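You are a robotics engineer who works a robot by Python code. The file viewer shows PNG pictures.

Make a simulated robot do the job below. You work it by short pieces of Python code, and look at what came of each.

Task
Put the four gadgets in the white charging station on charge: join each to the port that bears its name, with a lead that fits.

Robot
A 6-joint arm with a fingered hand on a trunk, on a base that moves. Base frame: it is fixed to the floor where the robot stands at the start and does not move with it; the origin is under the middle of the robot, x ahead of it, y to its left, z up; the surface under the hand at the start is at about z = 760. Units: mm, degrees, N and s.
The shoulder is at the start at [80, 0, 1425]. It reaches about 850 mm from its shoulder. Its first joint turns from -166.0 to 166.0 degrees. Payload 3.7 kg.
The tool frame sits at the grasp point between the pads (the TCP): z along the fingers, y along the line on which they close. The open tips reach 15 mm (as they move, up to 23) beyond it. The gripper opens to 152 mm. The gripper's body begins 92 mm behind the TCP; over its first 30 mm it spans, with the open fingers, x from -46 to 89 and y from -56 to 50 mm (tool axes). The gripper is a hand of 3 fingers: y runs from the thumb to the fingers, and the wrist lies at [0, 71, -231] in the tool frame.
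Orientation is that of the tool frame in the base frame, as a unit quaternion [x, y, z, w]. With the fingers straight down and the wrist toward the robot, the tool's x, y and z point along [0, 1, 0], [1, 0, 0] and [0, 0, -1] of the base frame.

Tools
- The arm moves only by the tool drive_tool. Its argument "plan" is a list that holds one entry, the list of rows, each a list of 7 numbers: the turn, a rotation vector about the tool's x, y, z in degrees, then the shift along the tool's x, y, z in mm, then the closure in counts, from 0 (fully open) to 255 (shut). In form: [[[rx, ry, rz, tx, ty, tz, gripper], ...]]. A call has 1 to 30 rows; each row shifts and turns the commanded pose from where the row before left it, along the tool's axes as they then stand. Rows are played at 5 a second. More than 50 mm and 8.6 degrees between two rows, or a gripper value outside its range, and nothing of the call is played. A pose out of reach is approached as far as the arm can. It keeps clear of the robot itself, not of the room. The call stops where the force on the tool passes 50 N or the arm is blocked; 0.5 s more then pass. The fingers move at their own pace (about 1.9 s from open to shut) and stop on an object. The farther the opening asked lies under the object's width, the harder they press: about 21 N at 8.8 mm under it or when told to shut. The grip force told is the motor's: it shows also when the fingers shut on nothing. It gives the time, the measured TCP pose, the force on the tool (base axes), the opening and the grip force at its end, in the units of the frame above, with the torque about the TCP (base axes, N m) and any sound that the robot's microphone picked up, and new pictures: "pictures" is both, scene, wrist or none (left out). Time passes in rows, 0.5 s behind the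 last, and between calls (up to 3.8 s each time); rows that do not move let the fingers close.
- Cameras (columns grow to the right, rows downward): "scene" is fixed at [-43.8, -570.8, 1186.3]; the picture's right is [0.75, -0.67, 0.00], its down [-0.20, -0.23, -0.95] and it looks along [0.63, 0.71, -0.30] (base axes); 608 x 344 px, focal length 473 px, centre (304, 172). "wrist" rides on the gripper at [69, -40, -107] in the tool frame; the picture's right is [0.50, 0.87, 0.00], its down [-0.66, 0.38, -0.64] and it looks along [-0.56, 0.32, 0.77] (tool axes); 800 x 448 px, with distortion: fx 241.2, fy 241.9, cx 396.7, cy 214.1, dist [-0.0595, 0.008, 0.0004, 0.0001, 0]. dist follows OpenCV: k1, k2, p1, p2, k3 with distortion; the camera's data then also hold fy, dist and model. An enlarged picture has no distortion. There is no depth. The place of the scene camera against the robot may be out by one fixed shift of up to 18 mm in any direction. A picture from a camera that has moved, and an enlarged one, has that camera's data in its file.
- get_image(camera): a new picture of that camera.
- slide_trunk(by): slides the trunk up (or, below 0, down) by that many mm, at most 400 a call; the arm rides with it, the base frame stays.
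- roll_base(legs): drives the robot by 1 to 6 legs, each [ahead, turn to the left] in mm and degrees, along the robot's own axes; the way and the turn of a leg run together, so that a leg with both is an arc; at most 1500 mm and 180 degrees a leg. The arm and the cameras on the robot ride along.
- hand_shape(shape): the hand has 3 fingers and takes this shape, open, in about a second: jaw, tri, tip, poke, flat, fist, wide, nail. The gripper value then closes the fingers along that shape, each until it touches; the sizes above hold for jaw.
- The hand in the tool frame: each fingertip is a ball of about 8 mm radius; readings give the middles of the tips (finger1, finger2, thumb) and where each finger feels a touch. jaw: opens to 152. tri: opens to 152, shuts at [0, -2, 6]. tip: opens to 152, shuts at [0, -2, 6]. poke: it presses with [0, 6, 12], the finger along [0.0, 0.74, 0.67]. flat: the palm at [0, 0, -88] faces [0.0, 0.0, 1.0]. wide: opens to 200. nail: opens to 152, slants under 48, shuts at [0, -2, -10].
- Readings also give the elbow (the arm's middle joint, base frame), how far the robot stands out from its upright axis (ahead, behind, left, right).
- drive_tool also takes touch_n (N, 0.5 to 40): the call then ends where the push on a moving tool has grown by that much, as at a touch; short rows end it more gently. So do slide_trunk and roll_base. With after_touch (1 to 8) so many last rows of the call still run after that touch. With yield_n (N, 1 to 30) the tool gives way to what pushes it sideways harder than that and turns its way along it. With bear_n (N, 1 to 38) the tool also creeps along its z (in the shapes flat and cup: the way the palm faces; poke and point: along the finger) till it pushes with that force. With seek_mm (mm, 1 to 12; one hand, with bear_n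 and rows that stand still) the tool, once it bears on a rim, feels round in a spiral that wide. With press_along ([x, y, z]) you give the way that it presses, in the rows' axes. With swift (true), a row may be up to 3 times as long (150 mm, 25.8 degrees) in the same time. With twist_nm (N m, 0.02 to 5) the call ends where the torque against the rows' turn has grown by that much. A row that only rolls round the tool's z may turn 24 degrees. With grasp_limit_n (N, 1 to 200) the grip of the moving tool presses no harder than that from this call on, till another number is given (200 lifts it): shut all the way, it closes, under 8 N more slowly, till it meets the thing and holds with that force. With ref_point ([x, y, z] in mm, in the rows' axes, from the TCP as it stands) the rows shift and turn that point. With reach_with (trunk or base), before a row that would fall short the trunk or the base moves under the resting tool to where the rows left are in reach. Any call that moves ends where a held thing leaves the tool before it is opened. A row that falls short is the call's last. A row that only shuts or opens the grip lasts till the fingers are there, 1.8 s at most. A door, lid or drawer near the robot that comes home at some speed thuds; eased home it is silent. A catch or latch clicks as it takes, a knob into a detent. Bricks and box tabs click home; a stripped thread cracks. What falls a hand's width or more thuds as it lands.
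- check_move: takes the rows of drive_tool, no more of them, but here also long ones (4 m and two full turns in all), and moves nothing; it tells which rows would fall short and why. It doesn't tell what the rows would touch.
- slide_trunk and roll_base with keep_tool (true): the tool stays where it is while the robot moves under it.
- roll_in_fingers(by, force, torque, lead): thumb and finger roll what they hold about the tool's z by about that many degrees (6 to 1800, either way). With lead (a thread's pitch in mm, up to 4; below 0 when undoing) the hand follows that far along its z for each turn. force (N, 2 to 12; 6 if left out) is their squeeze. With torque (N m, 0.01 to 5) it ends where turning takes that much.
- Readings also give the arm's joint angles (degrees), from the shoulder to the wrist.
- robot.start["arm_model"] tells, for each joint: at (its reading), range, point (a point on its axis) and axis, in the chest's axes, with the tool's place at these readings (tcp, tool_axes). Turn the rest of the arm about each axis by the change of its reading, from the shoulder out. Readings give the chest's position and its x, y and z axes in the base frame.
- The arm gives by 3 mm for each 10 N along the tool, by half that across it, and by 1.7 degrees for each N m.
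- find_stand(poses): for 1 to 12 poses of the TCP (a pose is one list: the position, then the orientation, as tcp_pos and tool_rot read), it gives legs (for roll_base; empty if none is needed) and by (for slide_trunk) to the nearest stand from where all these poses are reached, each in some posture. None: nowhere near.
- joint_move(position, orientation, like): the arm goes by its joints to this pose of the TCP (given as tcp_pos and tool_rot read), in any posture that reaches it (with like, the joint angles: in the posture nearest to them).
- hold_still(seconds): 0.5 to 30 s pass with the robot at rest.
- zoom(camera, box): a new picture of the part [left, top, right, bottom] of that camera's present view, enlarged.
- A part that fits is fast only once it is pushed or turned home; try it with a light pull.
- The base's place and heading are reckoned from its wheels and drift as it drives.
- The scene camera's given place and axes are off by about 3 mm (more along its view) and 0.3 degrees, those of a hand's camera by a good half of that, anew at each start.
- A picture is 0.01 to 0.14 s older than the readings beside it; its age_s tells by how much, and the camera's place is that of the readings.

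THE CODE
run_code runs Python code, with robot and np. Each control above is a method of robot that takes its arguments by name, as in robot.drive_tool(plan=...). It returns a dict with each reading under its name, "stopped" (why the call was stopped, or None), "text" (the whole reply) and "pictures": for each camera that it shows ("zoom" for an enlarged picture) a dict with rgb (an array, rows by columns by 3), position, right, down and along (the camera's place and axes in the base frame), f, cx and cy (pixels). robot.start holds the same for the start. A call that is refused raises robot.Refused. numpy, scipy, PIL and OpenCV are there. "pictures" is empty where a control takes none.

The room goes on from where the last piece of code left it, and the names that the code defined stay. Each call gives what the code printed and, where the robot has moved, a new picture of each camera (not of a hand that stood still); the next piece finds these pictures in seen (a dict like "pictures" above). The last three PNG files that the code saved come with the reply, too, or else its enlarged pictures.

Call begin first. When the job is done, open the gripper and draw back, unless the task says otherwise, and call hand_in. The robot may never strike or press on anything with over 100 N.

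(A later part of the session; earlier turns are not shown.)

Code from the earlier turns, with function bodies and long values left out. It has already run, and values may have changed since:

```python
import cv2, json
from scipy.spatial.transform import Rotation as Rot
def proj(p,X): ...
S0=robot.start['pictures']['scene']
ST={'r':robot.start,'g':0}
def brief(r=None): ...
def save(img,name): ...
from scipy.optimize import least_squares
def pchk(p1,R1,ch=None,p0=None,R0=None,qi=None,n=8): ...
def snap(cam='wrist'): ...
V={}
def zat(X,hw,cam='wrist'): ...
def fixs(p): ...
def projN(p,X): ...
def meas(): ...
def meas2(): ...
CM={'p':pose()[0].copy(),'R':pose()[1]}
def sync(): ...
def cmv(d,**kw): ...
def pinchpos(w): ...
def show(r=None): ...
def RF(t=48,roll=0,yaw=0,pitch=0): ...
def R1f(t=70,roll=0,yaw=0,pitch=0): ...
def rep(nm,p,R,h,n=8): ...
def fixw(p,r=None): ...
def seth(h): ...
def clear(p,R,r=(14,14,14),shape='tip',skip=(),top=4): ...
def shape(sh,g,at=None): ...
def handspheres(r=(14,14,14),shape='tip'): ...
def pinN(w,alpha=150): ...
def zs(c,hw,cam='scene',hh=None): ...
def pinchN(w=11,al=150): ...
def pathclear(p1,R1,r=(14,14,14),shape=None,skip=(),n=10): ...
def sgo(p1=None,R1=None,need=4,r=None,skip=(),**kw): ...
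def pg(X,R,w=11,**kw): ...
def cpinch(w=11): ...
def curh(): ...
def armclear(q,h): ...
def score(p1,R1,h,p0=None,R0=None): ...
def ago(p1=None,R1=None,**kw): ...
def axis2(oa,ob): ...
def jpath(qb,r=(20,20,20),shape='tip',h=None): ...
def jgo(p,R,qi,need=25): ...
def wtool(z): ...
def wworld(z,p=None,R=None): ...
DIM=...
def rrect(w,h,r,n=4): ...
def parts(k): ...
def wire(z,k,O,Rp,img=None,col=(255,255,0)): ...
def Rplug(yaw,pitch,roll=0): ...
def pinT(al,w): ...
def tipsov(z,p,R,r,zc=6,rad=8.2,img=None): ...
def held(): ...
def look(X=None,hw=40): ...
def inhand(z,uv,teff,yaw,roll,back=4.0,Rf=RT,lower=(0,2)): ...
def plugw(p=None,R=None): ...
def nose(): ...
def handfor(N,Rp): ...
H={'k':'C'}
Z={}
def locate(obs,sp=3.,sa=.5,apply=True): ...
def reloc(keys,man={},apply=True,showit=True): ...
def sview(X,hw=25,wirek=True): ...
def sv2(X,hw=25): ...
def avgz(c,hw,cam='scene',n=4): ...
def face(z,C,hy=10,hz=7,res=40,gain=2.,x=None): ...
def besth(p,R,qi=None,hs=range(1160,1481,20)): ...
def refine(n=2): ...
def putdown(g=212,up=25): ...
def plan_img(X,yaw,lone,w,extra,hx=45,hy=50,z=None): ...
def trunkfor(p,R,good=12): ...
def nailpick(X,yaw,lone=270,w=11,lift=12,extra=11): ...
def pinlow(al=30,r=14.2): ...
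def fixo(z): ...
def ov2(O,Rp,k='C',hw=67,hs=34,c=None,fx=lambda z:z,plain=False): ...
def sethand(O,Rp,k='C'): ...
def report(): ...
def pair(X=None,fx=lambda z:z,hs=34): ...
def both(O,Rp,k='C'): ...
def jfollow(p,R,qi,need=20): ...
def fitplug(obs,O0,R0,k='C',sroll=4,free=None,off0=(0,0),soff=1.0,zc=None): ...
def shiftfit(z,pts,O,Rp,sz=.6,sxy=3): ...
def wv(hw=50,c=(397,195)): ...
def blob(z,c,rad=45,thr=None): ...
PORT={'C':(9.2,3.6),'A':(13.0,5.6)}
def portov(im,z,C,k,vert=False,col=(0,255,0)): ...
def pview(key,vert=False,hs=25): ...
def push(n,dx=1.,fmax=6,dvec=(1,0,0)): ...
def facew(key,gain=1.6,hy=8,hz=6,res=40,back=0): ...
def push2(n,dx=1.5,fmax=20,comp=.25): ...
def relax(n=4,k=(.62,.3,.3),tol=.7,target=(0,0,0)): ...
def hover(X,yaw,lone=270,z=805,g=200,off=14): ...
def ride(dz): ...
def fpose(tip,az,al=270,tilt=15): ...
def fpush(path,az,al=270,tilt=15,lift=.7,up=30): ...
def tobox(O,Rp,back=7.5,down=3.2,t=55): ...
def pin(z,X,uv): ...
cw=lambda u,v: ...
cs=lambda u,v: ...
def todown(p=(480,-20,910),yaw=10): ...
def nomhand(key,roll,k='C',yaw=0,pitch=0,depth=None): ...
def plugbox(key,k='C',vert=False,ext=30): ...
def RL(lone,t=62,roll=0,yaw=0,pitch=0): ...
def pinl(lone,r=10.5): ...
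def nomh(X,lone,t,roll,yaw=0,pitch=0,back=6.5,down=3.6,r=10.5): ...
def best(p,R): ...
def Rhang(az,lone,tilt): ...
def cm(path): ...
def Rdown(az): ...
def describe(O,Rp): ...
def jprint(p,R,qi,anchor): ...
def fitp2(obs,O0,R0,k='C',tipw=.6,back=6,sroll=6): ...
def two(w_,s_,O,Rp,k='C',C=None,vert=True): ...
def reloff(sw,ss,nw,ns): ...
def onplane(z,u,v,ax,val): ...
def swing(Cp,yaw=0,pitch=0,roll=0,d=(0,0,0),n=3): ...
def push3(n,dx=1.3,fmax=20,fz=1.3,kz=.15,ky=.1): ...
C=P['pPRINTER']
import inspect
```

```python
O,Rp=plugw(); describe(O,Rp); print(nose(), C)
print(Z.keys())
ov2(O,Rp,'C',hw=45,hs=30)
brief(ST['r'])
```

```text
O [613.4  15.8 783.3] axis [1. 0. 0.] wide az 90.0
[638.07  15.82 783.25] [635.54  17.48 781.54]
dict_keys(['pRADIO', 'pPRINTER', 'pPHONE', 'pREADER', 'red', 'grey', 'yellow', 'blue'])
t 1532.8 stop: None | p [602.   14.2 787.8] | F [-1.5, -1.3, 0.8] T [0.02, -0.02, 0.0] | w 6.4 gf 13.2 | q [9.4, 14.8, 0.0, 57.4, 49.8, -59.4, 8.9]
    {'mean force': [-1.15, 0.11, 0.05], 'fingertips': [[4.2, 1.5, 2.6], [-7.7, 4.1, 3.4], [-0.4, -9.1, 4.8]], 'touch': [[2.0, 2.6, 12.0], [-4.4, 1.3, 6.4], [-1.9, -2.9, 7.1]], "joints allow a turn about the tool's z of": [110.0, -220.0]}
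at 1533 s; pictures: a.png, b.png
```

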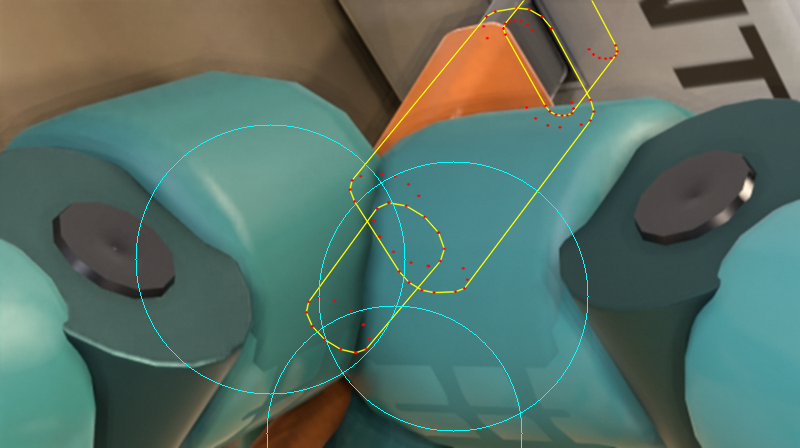

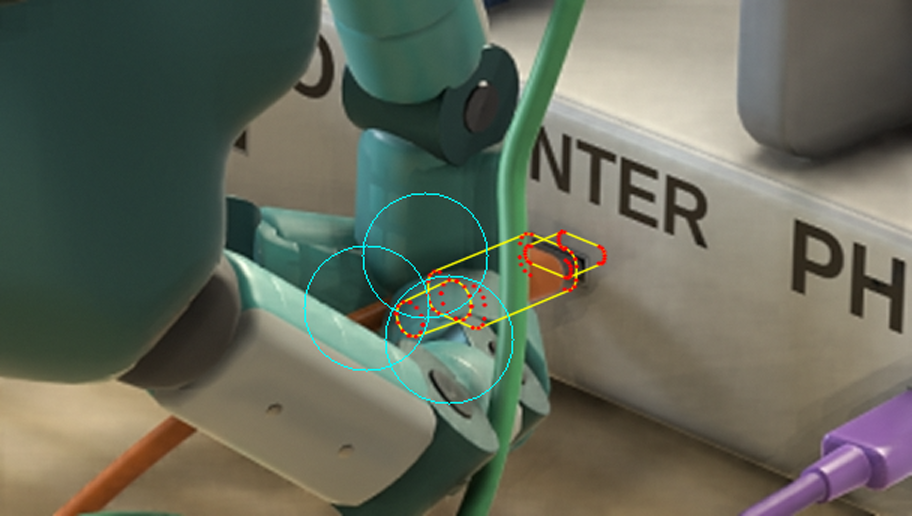

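```python
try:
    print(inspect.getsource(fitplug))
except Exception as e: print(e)
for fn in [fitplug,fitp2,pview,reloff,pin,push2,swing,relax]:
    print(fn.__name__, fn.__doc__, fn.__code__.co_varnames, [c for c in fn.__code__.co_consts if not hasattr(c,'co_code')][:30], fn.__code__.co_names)
zw=zat(C+[-9,0,0],36); zc_=zs(C+[-10,0,0],22) if False else None
print(type(zw), zw.keys())
```

```text
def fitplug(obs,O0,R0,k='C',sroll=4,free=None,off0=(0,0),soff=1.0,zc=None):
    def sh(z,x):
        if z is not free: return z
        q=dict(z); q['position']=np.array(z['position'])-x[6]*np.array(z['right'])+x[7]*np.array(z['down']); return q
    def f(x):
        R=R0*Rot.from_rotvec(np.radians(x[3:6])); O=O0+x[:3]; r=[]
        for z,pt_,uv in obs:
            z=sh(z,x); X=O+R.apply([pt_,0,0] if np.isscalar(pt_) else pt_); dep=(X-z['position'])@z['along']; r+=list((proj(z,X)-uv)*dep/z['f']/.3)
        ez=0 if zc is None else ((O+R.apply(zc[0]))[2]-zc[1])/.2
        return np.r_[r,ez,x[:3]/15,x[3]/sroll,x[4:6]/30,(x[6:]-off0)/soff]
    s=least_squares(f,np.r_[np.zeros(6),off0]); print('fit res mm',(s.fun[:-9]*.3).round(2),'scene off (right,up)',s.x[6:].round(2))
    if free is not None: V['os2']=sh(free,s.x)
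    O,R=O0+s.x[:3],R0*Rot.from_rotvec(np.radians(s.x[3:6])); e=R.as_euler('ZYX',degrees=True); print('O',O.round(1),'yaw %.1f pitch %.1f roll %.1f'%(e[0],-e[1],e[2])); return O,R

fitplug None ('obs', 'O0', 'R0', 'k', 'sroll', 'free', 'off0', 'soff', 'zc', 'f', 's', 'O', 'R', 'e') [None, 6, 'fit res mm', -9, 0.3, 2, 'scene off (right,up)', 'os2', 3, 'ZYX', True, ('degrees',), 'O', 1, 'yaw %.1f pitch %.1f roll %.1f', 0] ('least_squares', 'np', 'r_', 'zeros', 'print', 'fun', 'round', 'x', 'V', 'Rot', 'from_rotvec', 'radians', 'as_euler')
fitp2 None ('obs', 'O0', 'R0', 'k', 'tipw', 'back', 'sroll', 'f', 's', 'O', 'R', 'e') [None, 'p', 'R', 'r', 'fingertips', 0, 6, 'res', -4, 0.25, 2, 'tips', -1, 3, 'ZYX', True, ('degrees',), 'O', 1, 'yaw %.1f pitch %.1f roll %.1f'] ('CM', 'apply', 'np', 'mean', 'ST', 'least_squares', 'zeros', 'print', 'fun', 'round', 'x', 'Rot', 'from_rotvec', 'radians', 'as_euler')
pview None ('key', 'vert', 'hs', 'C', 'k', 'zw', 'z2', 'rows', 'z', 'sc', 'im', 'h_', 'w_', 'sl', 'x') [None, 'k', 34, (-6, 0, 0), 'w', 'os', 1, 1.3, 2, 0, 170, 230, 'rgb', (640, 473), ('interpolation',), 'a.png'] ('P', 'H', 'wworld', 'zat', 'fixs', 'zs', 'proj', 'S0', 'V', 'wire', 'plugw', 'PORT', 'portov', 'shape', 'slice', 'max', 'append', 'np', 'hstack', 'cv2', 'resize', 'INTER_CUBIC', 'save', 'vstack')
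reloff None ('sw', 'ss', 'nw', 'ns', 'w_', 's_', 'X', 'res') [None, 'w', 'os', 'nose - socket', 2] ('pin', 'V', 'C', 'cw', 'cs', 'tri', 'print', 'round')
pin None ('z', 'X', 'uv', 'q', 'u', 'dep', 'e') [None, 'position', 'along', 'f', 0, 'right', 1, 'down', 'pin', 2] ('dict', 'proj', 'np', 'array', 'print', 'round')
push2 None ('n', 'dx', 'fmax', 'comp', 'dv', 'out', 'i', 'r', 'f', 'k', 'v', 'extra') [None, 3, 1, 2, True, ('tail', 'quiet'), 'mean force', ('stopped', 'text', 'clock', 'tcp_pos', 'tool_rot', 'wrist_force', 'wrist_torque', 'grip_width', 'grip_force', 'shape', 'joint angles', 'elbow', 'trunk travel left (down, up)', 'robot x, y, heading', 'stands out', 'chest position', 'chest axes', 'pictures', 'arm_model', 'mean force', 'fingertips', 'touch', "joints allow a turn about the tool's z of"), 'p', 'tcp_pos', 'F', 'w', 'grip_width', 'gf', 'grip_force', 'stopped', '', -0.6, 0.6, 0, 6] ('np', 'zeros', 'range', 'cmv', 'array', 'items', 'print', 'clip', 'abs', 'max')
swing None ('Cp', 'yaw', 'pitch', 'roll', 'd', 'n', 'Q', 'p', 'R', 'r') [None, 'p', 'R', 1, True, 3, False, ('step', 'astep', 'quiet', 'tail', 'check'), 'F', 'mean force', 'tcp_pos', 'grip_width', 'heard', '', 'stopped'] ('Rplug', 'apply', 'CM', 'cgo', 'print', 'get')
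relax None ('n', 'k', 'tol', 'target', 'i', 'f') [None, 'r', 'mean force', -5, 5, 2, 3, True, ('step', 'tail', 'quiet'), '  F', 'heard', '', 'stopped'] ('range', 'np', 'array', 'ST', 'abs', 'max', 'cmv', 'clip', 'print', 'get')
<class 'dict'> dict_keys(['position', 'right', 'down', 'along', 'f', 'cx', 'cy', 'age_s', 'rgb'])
at 1533 s; pictures: 2059_zoom.png
```

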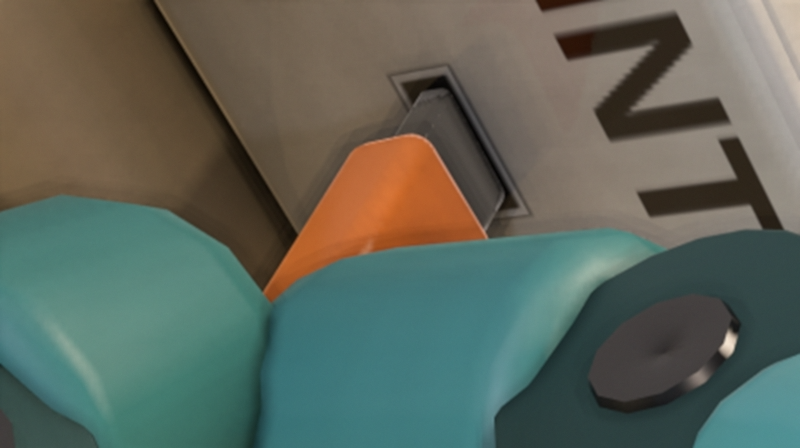

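```python
print([ (a[:,0].min(),b[:,0].max(),len(a)) for a,b in parts('C')])
zw=wworld(zs(proj(wworld(snap('wrist')),C+[-9,0,0]),30,'wrist')); z2=fixs(zs(proj(fixs(S0),C+[-10,0,0]),16))
V['w'],V['os']=zw,z2
save(zw['rgb'],'a.png'); save(cv2.resize(z2['rgb'],None,fx=2,fy=2,interpolation=cv2.INTER_CUBIC),'b.png')
```

```text
[(np.float64(0.0), np.float64(18.0), 16), (np.float64(18.0), np.float64(24.7), 16), (np.float64(-9.0), np.float64(0.0), 16)]
at 1533 s; pictures: a.png, b.png
```

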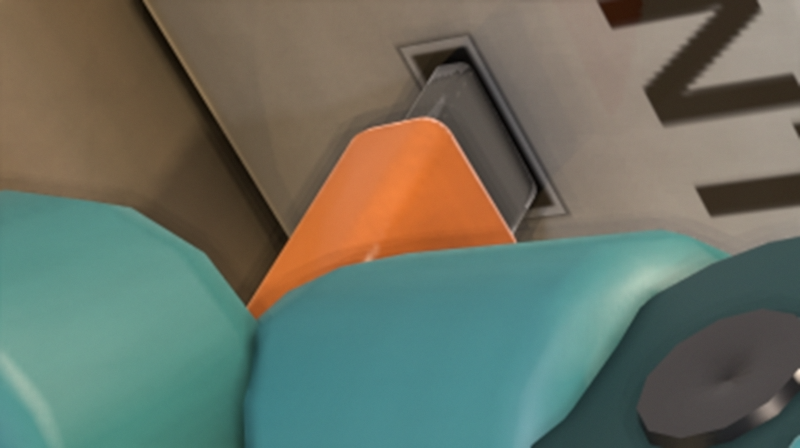

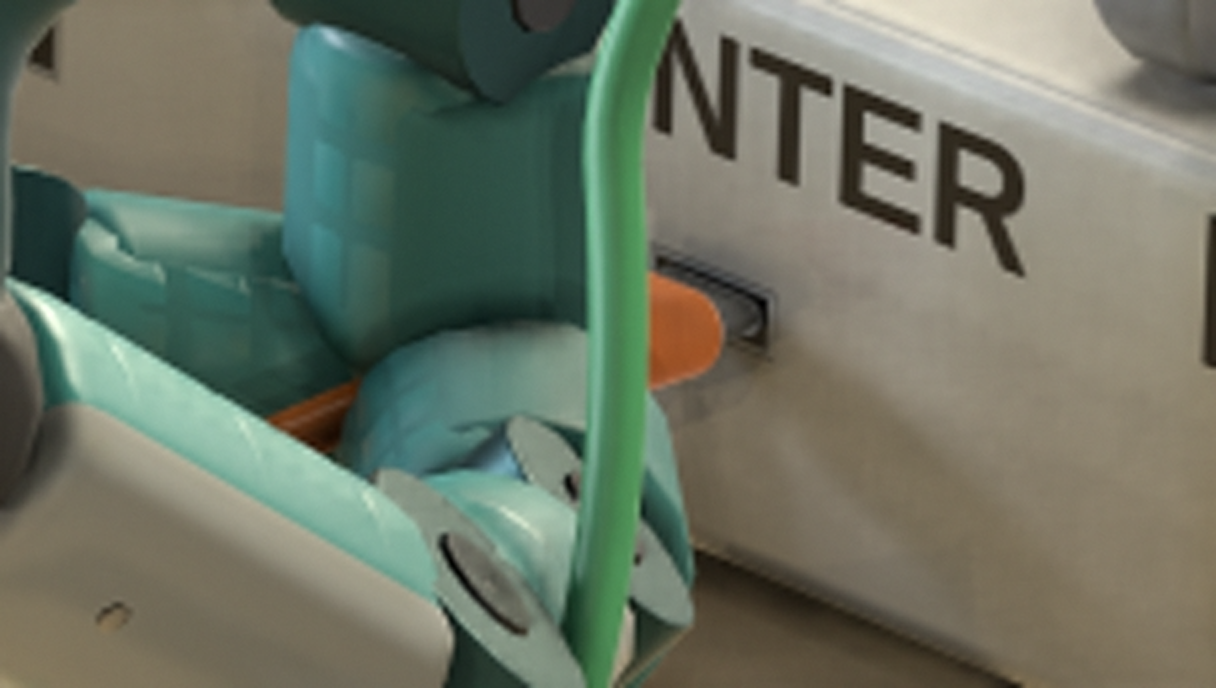

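```python
def sdist(z,k,part,O,Rp,uv):
    a,b=parts(k)[part]; u=projN(z,Rp.apply(np.vstack([a,b]))+O)
    from scipy.spatial import ConvexHull
    h=ConvexHull(u); d=(h.equations[:,:2]@np.array(uv,float)+h.equations[:,2]).max()
    return d*((O-z['position'])@z['along'])/z['f']
def silfit(obs,O0,R0,k='C',sroll=5,extra=None):
    def f(x):
        R=R0*Rot.from_rotvec(np.radians(x[3:6])); O=O0+x[:3]
        r=[sdist(z,k,pt,O,R,uv)/.15 for z,pt,uv in obs]
        return np.r_[r,x[:3]/15,x[3]/sroll,x[4:6]/30,(extra(O,R) if extra else [])]
    s=least_squares(f,np.zeros(6),diff_step=1e-3,x_scale=1.); print('res',(s.fun[:len(obs)]*.15).round(2))
    O,R=O0+s.x[:3],R0*Rot.from_rotvec(np.radians(s.x[3:6])); e=R.as_euler('ZYX',degrees=True)
    D=DIM[k]; print('O',O.round(1),'yaw %.1f pitch %.1f roll %.1f'%(e[0],-e[1],e[2]),'nose',(O+R.apply([D['L']+D['ml'],0,0])).round(2)); return O,R
pw,ph=PORT['C']
w_=pin(V['w'],C+[0,pw/2,ph/2],(464,48)); s_=pin(V['os'],C+[0,-pw/2,ph/2],(768/2,302/2))
print(proj(w_,C+[0,-pw/2,ph/2]),proj(w_,C+[0,pw/2,-ph/2]),proj(s_,C+[0,-pw/2,-ph/2])*2)
obs=[(w_,0,uv) for uv in [(247,305),(300,222),(348,148),(365,131),(410,119),(445,127),(480,181),(514,240)]]+[(w_,1,uv) for uv in [(405,117),(432,72),(445,64),(465,63),(490,100),(525,165),(537,190),(530,210),(516,233)]]+[(s_,0,(u/2,v/2)) for u,v in [(652,274),(700,293),(724,330),(710,368),(655,387)]]+[(s_,1,(u/2,v/2)) for u,v in [(763,315),(720,290)]]
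O0=C+[-25.5,0,0]
O,Rp=silfit(obs,O0,Rplug(0,0,0)); print(O+Rp.apply([24.7,0,0])-C)
two(w_,s_,O,Rp,'C',C,vert=False)
```

```text
pin [ 0.65 -1.13]
pin [-0.08 -0.31]
[550.2  205.65] [407.37  58.09] [766.41 353.62]
res [-0.02  0.03  0.04  0.03 -0.06 -0.05 -0.05  0.04 -0.03  0.03  0.03  0.1   0.03  0.07  0.09  0.08  0.05 -0.14 -0.06  0.22 -0.19 -0.11 -0.29  0.1 ]
O [612.3  17.6 786.1] yaw -2.2 pitch -12.5 roll -0.7 nose [636.4   16.67 780.77]
[ 0.86 -0.81 -0.77]
at 1533 s; pictures: a.png
```

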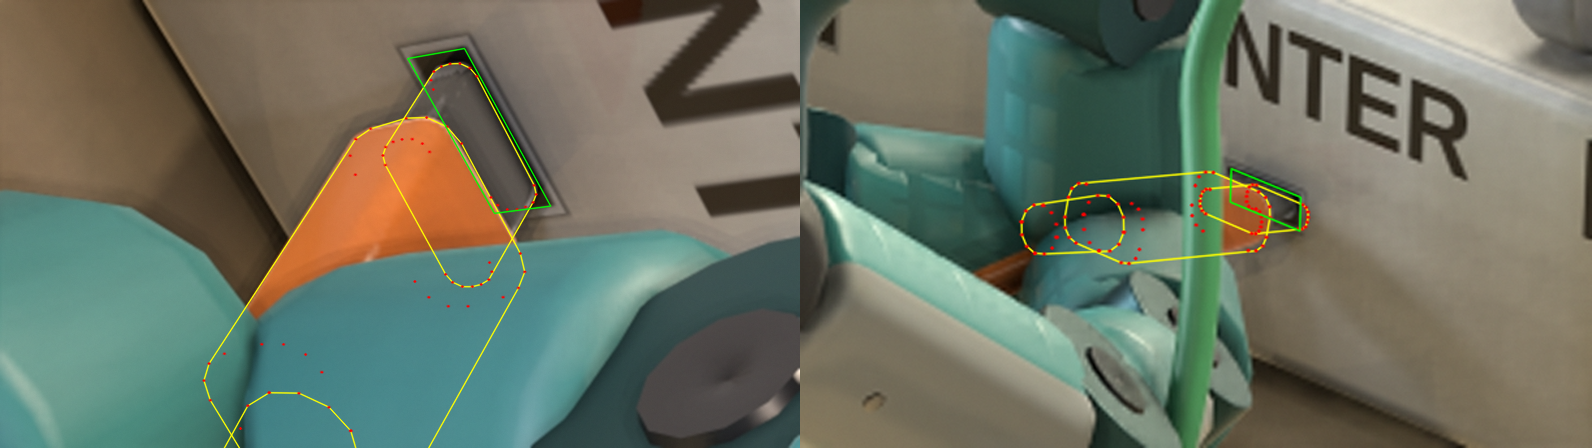

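```python
off=np.array(w_['position'])-np.array(V['w']['position'])
pt_=CM['p']+off; T=np.array([pt_+CM['R'].apply(t) for t in ST['r']['fingertips']]); print(T.round(1),T.mean(0).round(1), C)
def linedist(z,X,u0,u1):
    u=proj(z,X); d=np.array(u1)-u0; n=np.array([-d[1],d[0]])/np.hypot(*d); return (u-u0)@n*((X-z['position'])@z['along'])/z['f']
def ex(O,R):
    return [linedist(s_,O+R.apply([-11,0,0]),np.array([275,428])/2,np.array([355,397])/2)/.3]
O,Rp=silfit(obs,O0,Rplug(0,0,0),extra=ex); print(O+Rp.apply([24.7,0,0])-C); print('tips in plug',Rp.inv().apply(T-O).round(1))
two(w_,s_,O,Rp,'C',C,vert=False)
```

```text
[[608.2  16.1 792.1]
 [604.2   7.8 784. ]
 [604.4  22.9 783.2]] [605.6  15.6 786.4] [635.54  17.48 781.54]
res [ 0.07  0.04 -0.01  0.07  0.16  0.26  0.17  0.16 -0.12 -0.09 -0.16 -0.06 -0.09 -0.17 -0.    0.13  0.09 -0.04 -0.01  0.38 -0.08 -0.26 -0.56 -0.2 ]
O [611.8  16.8 785.3] yaw 0.9 pitch -9.2 roll -0.4 nose [636.18  17.15 781.31]
[ 0.64 -0.32 -0.23]
tips in plug [[-4.7 -0.7  6.1]
 [-7.4 -8.9 -2.5]
 [-6.9  6.3 -3.1]]
at 1533 s; pictures: a.png
```

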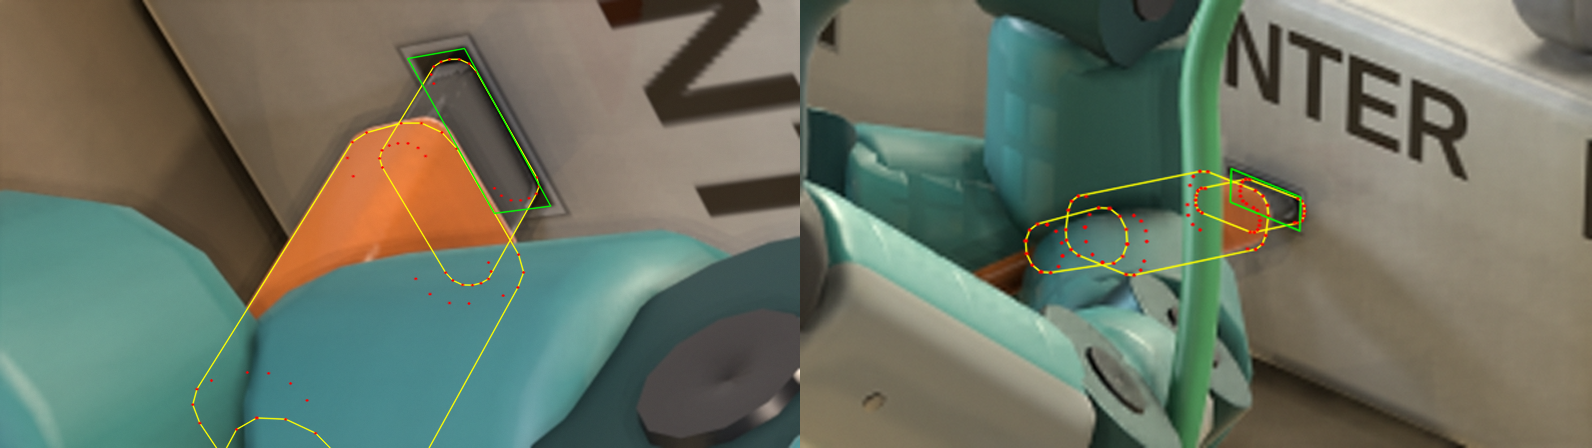

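```python
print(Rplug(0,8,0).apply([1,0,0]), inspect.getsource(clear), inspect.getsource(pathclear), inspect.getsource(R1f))
Cp=C-off+[0.5,0,0]
rr=tuple(float(np.hypot(t[0],t[1])) for t in ST['r']['fingertips'])
for pit in (0,4,6,8):
    Q=Rplug(-2,pit,0); p=Cp+Q.apply(CM['p']-Cp); R=Q*CM['R']
    print(pit,p.round(1),pathclear(p,R,rr),pchk(p,R))
```

```text
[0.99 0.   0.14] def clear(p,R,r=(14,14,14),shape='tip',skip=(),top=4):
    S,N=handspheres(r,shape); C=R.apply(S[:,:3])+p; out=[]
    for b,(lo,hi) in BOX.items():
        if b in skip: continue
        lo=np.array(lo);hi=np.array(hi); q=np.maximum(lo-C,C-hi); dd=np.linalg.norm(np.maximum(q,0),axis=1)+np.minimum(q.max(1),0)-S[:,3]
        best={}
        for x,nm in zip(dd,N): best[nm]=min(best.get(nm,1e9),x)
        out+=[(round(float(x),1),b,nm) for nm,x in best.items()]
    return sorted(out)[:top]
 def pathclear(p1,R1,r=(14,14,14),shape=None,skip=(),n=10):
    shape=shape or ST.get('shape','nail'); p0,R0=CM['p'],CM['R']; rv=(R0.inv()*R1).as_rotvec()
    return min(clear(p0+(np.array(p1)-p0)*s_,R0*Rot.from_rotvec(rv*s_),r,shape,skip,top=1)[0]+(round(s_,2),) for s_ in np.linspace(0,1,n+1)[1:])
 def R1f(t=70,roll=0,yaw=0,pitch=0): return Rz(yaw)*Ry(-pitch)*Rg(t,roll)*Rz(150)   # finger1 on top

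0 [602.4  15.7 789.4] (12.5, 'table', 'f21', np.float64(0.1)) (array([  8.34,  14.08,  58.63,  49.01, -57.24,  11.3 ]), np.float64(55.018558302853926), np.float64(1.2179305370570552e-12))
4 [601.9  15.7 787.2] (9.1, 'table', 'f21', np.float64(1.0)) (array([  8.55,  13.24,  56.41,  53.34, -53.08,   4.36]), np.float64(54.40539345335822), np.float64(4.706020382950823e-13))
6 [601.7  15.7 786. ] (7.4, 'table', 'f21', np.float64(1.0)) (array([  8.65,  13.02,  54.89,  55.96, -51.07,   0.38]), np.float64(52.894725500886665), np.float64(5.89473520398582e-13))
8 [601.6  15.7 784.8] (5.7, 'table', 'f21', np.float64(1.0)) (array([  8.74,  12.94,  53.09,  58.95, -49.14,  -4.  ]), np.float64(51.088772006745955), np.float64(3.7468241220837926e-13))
at 1533 s; pictures: none, as the robot has not moved
```

```python
swing(Cp,yaw=-2,pitch=6,d=(0,0,-0.8))
push2(3,1.2,fmax=7)
pview('pPRINTER',hs=18)
```

```text
F [-2.04, -0.05, 1.05] [599.7, 16.5, 783.8] 5.7  
0 p [599.7, 15.5, 784.0] F [-3.47 -0.19  1.43] w 4.9 gf 13.1  
1 p [599.9, 15.7, 784.0] F [-4.6  -0.03  1.84] w 4.9 gf 13.2  
2 p [600.1, 15.7, 784.3] F [-7.86  0.03  1.75] w 4.9 gf 12.5
at 1538 s; pictures: scene, wrist, a.png
```

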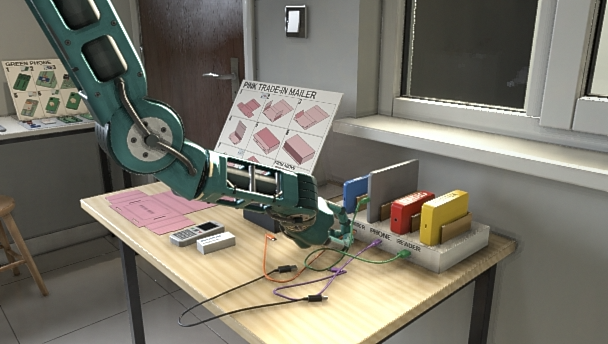

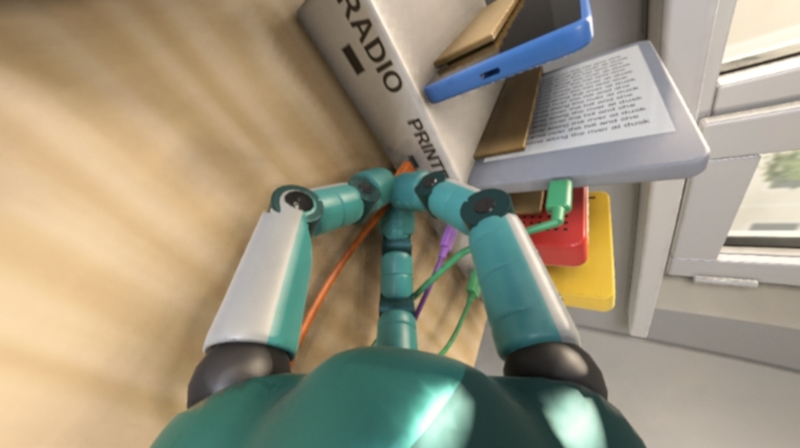

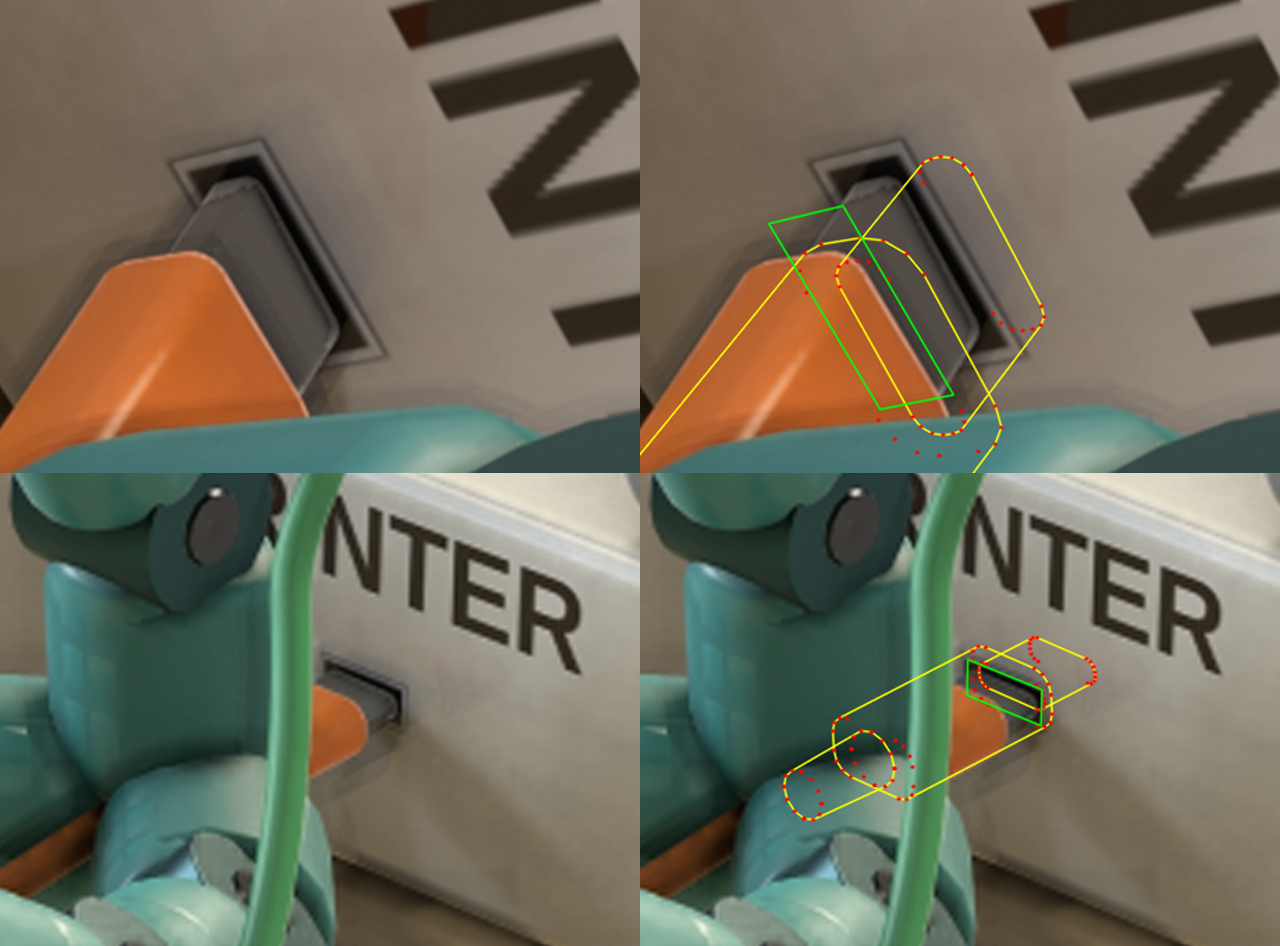

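```python
relax(3,k=(.62,.3,.0),target=(-0.3,0,1.0)); cmv([-1.0,0,0],tail=3)
pview('pPRINTER',hs=18)
zw=wworld(zs(proj(wworld(snap('wrist')),C+[-9,0,0]),30,'wrist')); z2=fixs(zs(proj(fixs(S0),C+[-10,0,0]),16))
V['w'],V['os']=zw,z2
save(zw['rgb'],'a.png'); save(cv2.resize(z2['rgb'],None,fx=2,fy=2,interpolation=cv2.INTER_CUBIC),'b.png')
```

```text
F [-1.04, -0.08, 0.75]  
  F [-0.36, -0.27, -0.01]  
  F [-0.21, -0.21, 0.54]  
t 1542.8 stop: None | p [597.7  14.8 785.1] | F [-0.3, -0.2, -0.3] T [0.0, -0.01, -0.01] | w 1.9 gf 5.7 | q [8.9, 12.5, 0.0, 55.7, 55.4, -51.9, 1.4]
    {'mean force': [0.51, 0.14, 0.18], 'fingertips': [[4.0, 1.4, 4.4], [-8.2, 5.4, 5.3], [0.1, -8.9, 5.5]], 'touch': [None, [-2.3, 0.6, 8.9], [-0.3, -3.4, 7.7]], "joints allow a turn about the tool's z of": [70.0, -190.0]}
    read-cmd [-1.44 -0.79 -0.93] [ 0.31  0.74 -0.08]
at 1543 s; pictures: scene, wrist, a.png, b.png
```

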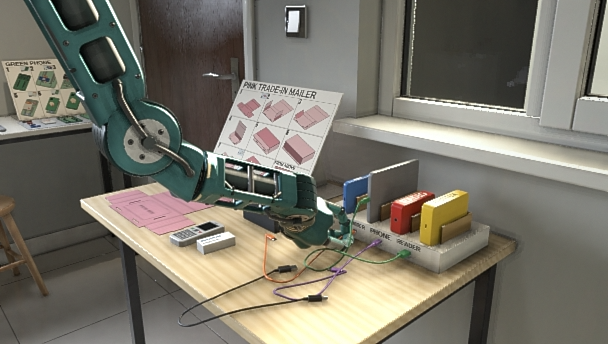

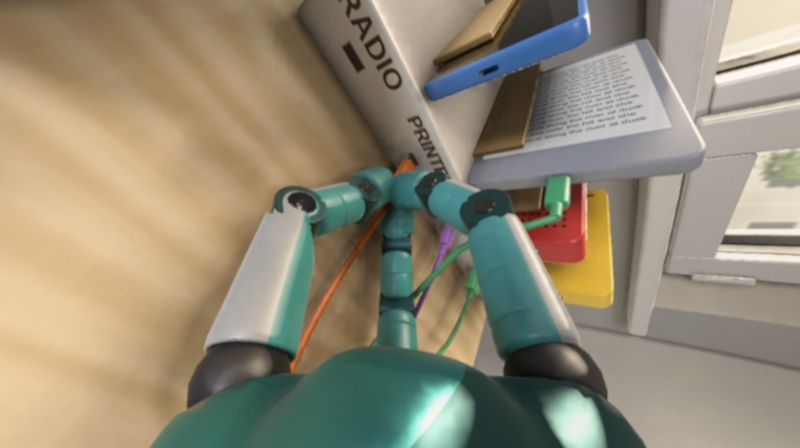

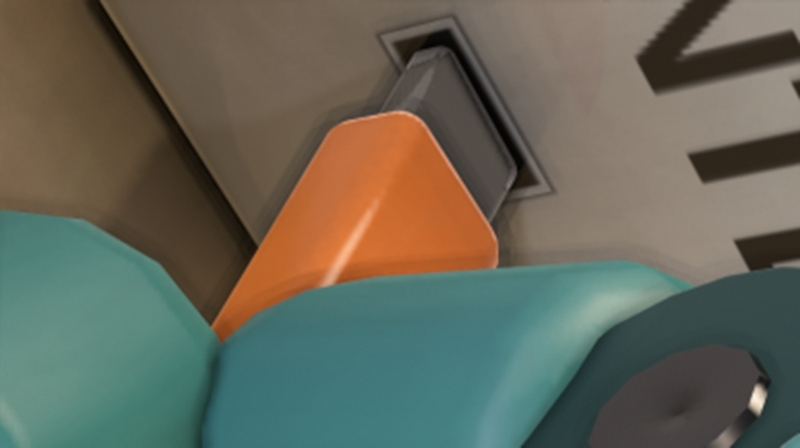

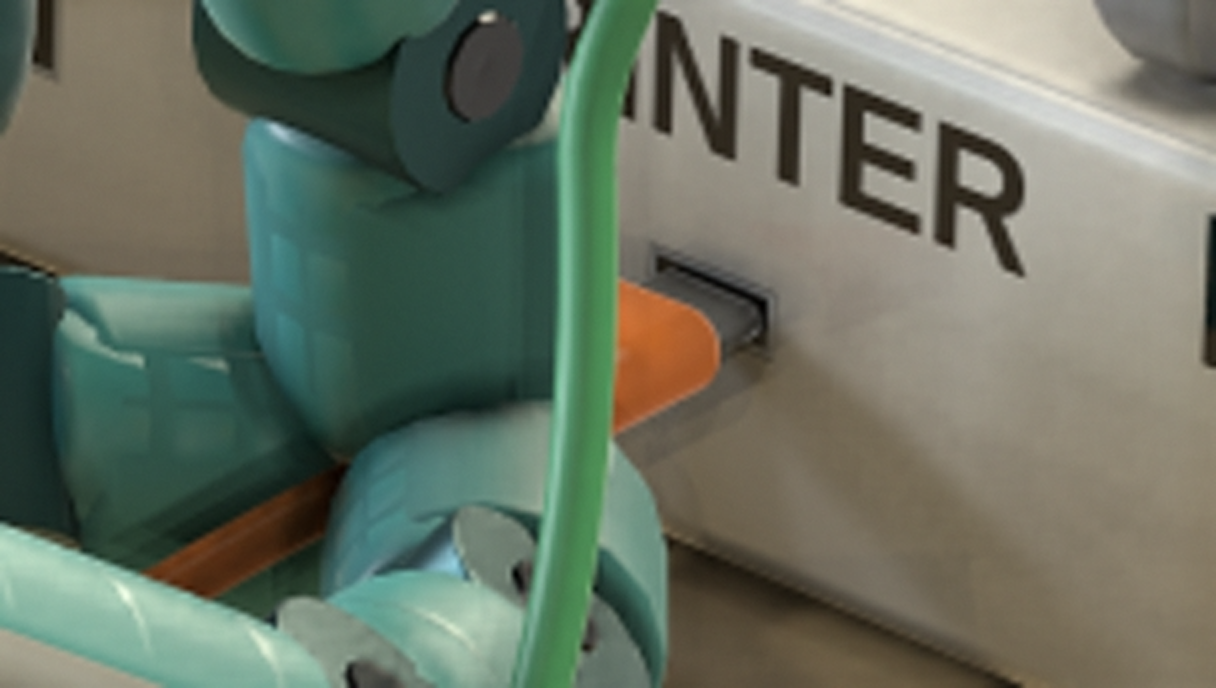

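```python
w_=pin(V['w'],C+[0,pw/2,ph/2],(449,29)); s_=pin(V['os'],C+[0,-pw/2,ph/2],(768/2,302/2))
print(proj(w_,C+[0,-pw/2,ph/2]),proj(w_,C+[0,pw/2,-ph/2]),proj(s_,C+[0,-pw/2,-ph/2])*2)
obs=[(w_,0,uv) for uv in [(212,326),(270,226),(327,131),(345,120),(398,111),(422,123),(460,183),(494,235),(497,262)]]+[(w_,1,uv) for uv in [(381,110),(410,58),(425,48),(446,48),(475,97),(505,148),(517,172),(510,195),(493,224)]]+[(s_,0,(u/2,v/2)) for u,v in [(620,279),(690,307),(720,350),(710,381),(615,433)]]+[(s_,1,(u/2,v/2)) for u,v in [(760,320),(720,294),(675,274),(740,346)]]
off=np.array(w_['position'])-np.array(V['w']['position'])
pt_=CM['p']+off; T=np.array([pt_+CM['R'].apply(t) for t in ST['r']['fingertips']]); print(T.round(1),T.mean(0).round(1), C)
def ex(O,R):
    return [linedist(s_,O+R.apply([-11,0,0]),np.array([170,582])/2,np.array([340,487])/2)/.4]
O,Rp=silfit(obs,O0,Rplug(0,0,0),extra=ex); print(O+Rp.apply([24.7,0,0])-C); print('tips in plug',Rp.inv().apply(T-O).round(1))
two(w_,s_,O,Rp,'C',C,vert=False)
```

```text
pin [ 0.48 -0.3 ]
pin [-0.08 -0.31]
[536.01 182.48] [389.13  44.39] [766.41 353.62]
[[605.4  16.5 788. ]
 [602.4   6.9 779.9]
 [602.2  23.4 780. ]] [603.3  15.6 782.7] [635.54  17.48 781.54]
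res [ 0.03  0.13  0.14  0.11  0.18  0.17  0.02  0.09 -0.1  -0.13 -0.05 -0.14 -0.02 -0.18 -0.2   0.01  0.22  0.19  0.14  0.1   0.5   0.02 -0.   -0.51 -0.3   0.01
 -0.2 ]
O [611.2  16.5 781.5] yaw 2.0 pitch -0.2 roll 0.0 nose [635.87  17.34 781.42]
[ 0.33 -0.14 -0.11]
tips in plug [[-5.8  0.2  6.5]
 [-9.1 -9.3 -1.6]
 [-8.8  7.2 -1.5]]
at 1543 s; pictures: a.png
```

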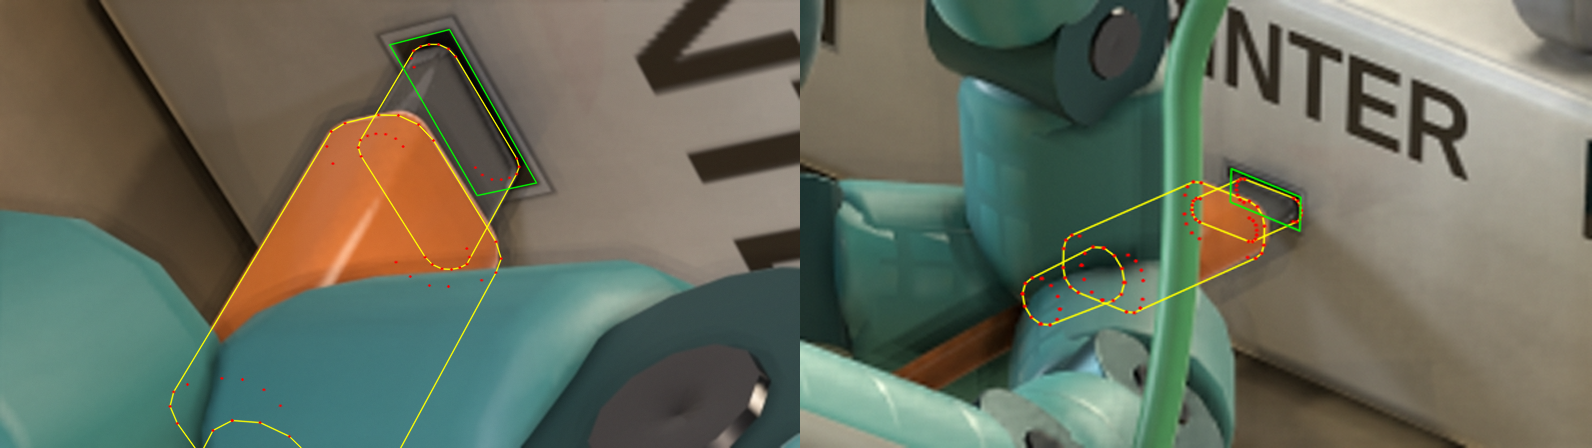

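```python
cmv([1.5,0.6,-0.3],tail=3,quiet=True); brief(ST['r'])
push3(9,1.4,fmax=13,fz=1.0,kz=.1,ky=.1); brief(ST['r'])
pview('pPRINTER',hs=18)
```

```text
t 1544.1 stop: None | p [599.2  16.5 783.2] | F [-3.1, -0.1, 0.6] T [-0.01, -0.02, 0.03] | w 1.0 gf 6.5 | q [8.7, 12.7, 0.0, 55.4, 55.5, -51.7, 1.3]
    {'mean force': [-2.32, 0.02, 0.51], 'fingertips': [[2.7, 2.4, 4.0], [-6.5, 4.0, 6.2], [0.1, -8.9, 5.5]], 'touch': [[1.5, 1.1, 12.0], [-4.1, 1.3, 7.5], [-1.4, -2.6, 8.4]], "joints allow a turn about the tool's z of": [70.0, -190.0]}
0 p [599.5, 16.7, 783.1] F [-5.   -0.11  1.08] w 1.7 gf 8.3  
1 p [599.7, 16.5, 782.9] F [-6.2  -0.02  1.2 ] w 1.7 gf 6.2  
2 p [598.7, 17.1, 782.7] F [-6.94 -0.62  1.17] w 1.7 gf 5.6  
3 p [599.0, 16.9, 782.8] F [-7.75 -0.7   1.01] w 1.7 gf 13.4  
4 p [600.0, 16.4, 781.5] F [-9.16 -0.56  0.42] w 1.1 gf 9.7  
5 p [602.8, 16.1, 783.0] F [-7.72 -0.58 -0.62] w 1.9 gf 12.7  
6 p [603.2, 16.6, 782.3] F [-7.53 -0.53 -0.34] w 1.9 gf 12.9  
7 p [603.4, 16.6, 782.0] F [-9.62 -0.96 -0.65] w 1.9 gf 12.5  
8 p [604.4, 15.4, 781.5] F [-11.82  -0.57  -0.81] w 1.1 gf 5.0  
t 1554.6 stop: None | p [604.4  15.4 781.5] | F [-12.0, -0.7, -0.8] T [-0.03, 0.06, 0.01] | w 1.1 gf 5.0 | q [8.5, 14.8, 0.0, 51.8, 56.1, -51.1, 0.6]
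    {'mean force': [-11.82, -0.57, -0.81], 'fingertips': [[0.2, 0.0, 2.0], [-7.8, 3.3, 5.9], [-0.1, -7.8, 6.3]], 'touch': [[-0.6, -1.7, 7.2], [-4.2, 2.9, 7.6], None], "joints allow a turn about the tool's z of": [60.0, -180.0]}
at 1555 s; pictures: scene, wrist, a.png
```

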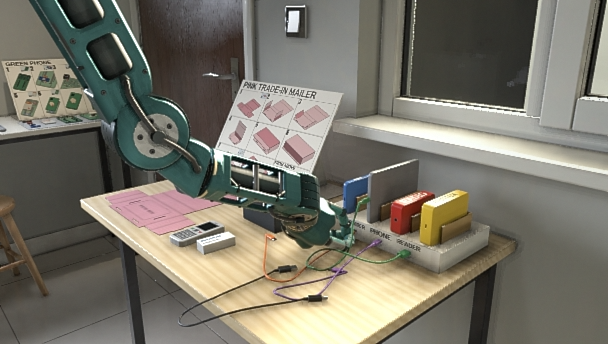

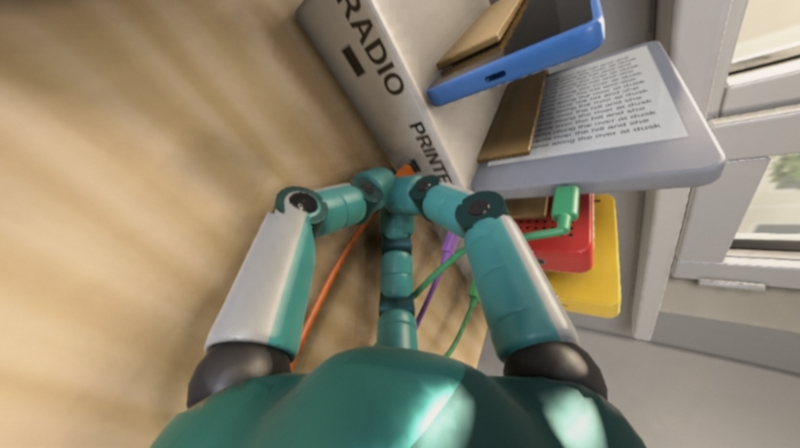

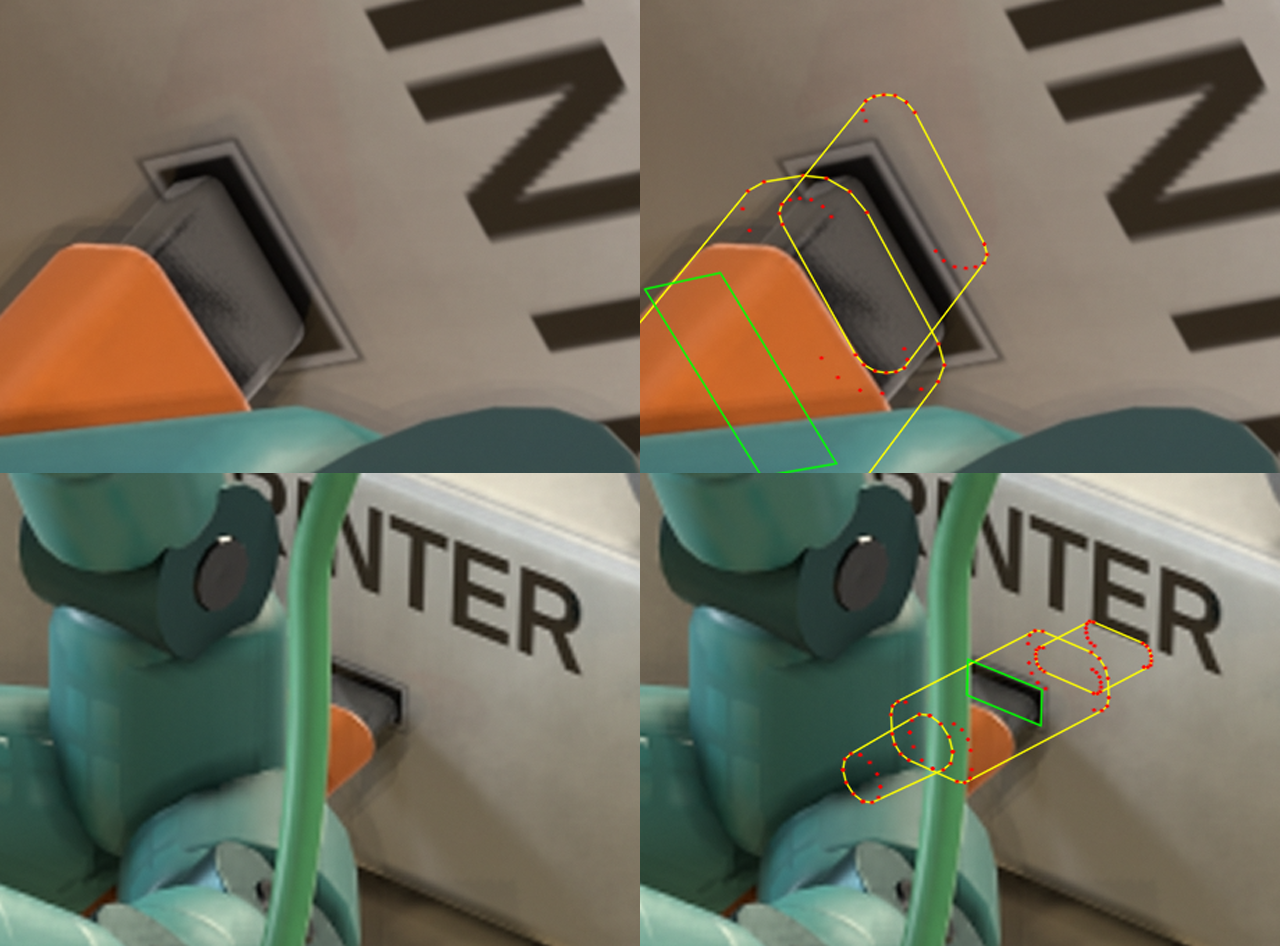

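```python
relax(2,k=(.45,.0,.0),target=(-4,0,0)); brief(ST['r'])
zw=wworld(zs(proj(wworld(snap('wrist')),C+[-13,0,0]),36,'wrist')); z2=fixs(zs(proj(fixs(S0),C+[-20,0,0]),22))
V['w'],V['os']=zw,z2
save(zw['rgb'],'a.png'); save(cv2.resize(z2['rgb'],None,fx=2,fy=2,interpolation=cv2.INTER_CUBIC),'b.png')
save(zs([385,215],90,'wrist')['rgb'],'c.png')
```

```text
F [-7.83, 0.62, -0.46]  
  F [-5.46, -0.14, 0.05]  
t 1556.6 stop: None | p [602.9  17.3 781.4] | F [-4.8, -0.5, 0.4] T [0.01, 0.04, 0.0] | w 1.2 gf 4.7 | q [8.5, 14.2, 0.0, 52.9, 56.0, -51.1, 0.7]
    {'mean force': [-5.46, -0.14, 0.05], 'fingertips': [[2.3, 0.9, 2.7], [-7.8, 3.3, 5.9], [-0.1, -7.8, 6.3]], 'touch': [None, [-3.9, 1.4, 7.9], [-0.8, -4.5, 8.4]], "joints allow a turn about the tool's z of": [60.0, -180.0]}
at 1558 s; pictures: scene, wrist, a.png, b.png, c.png
```

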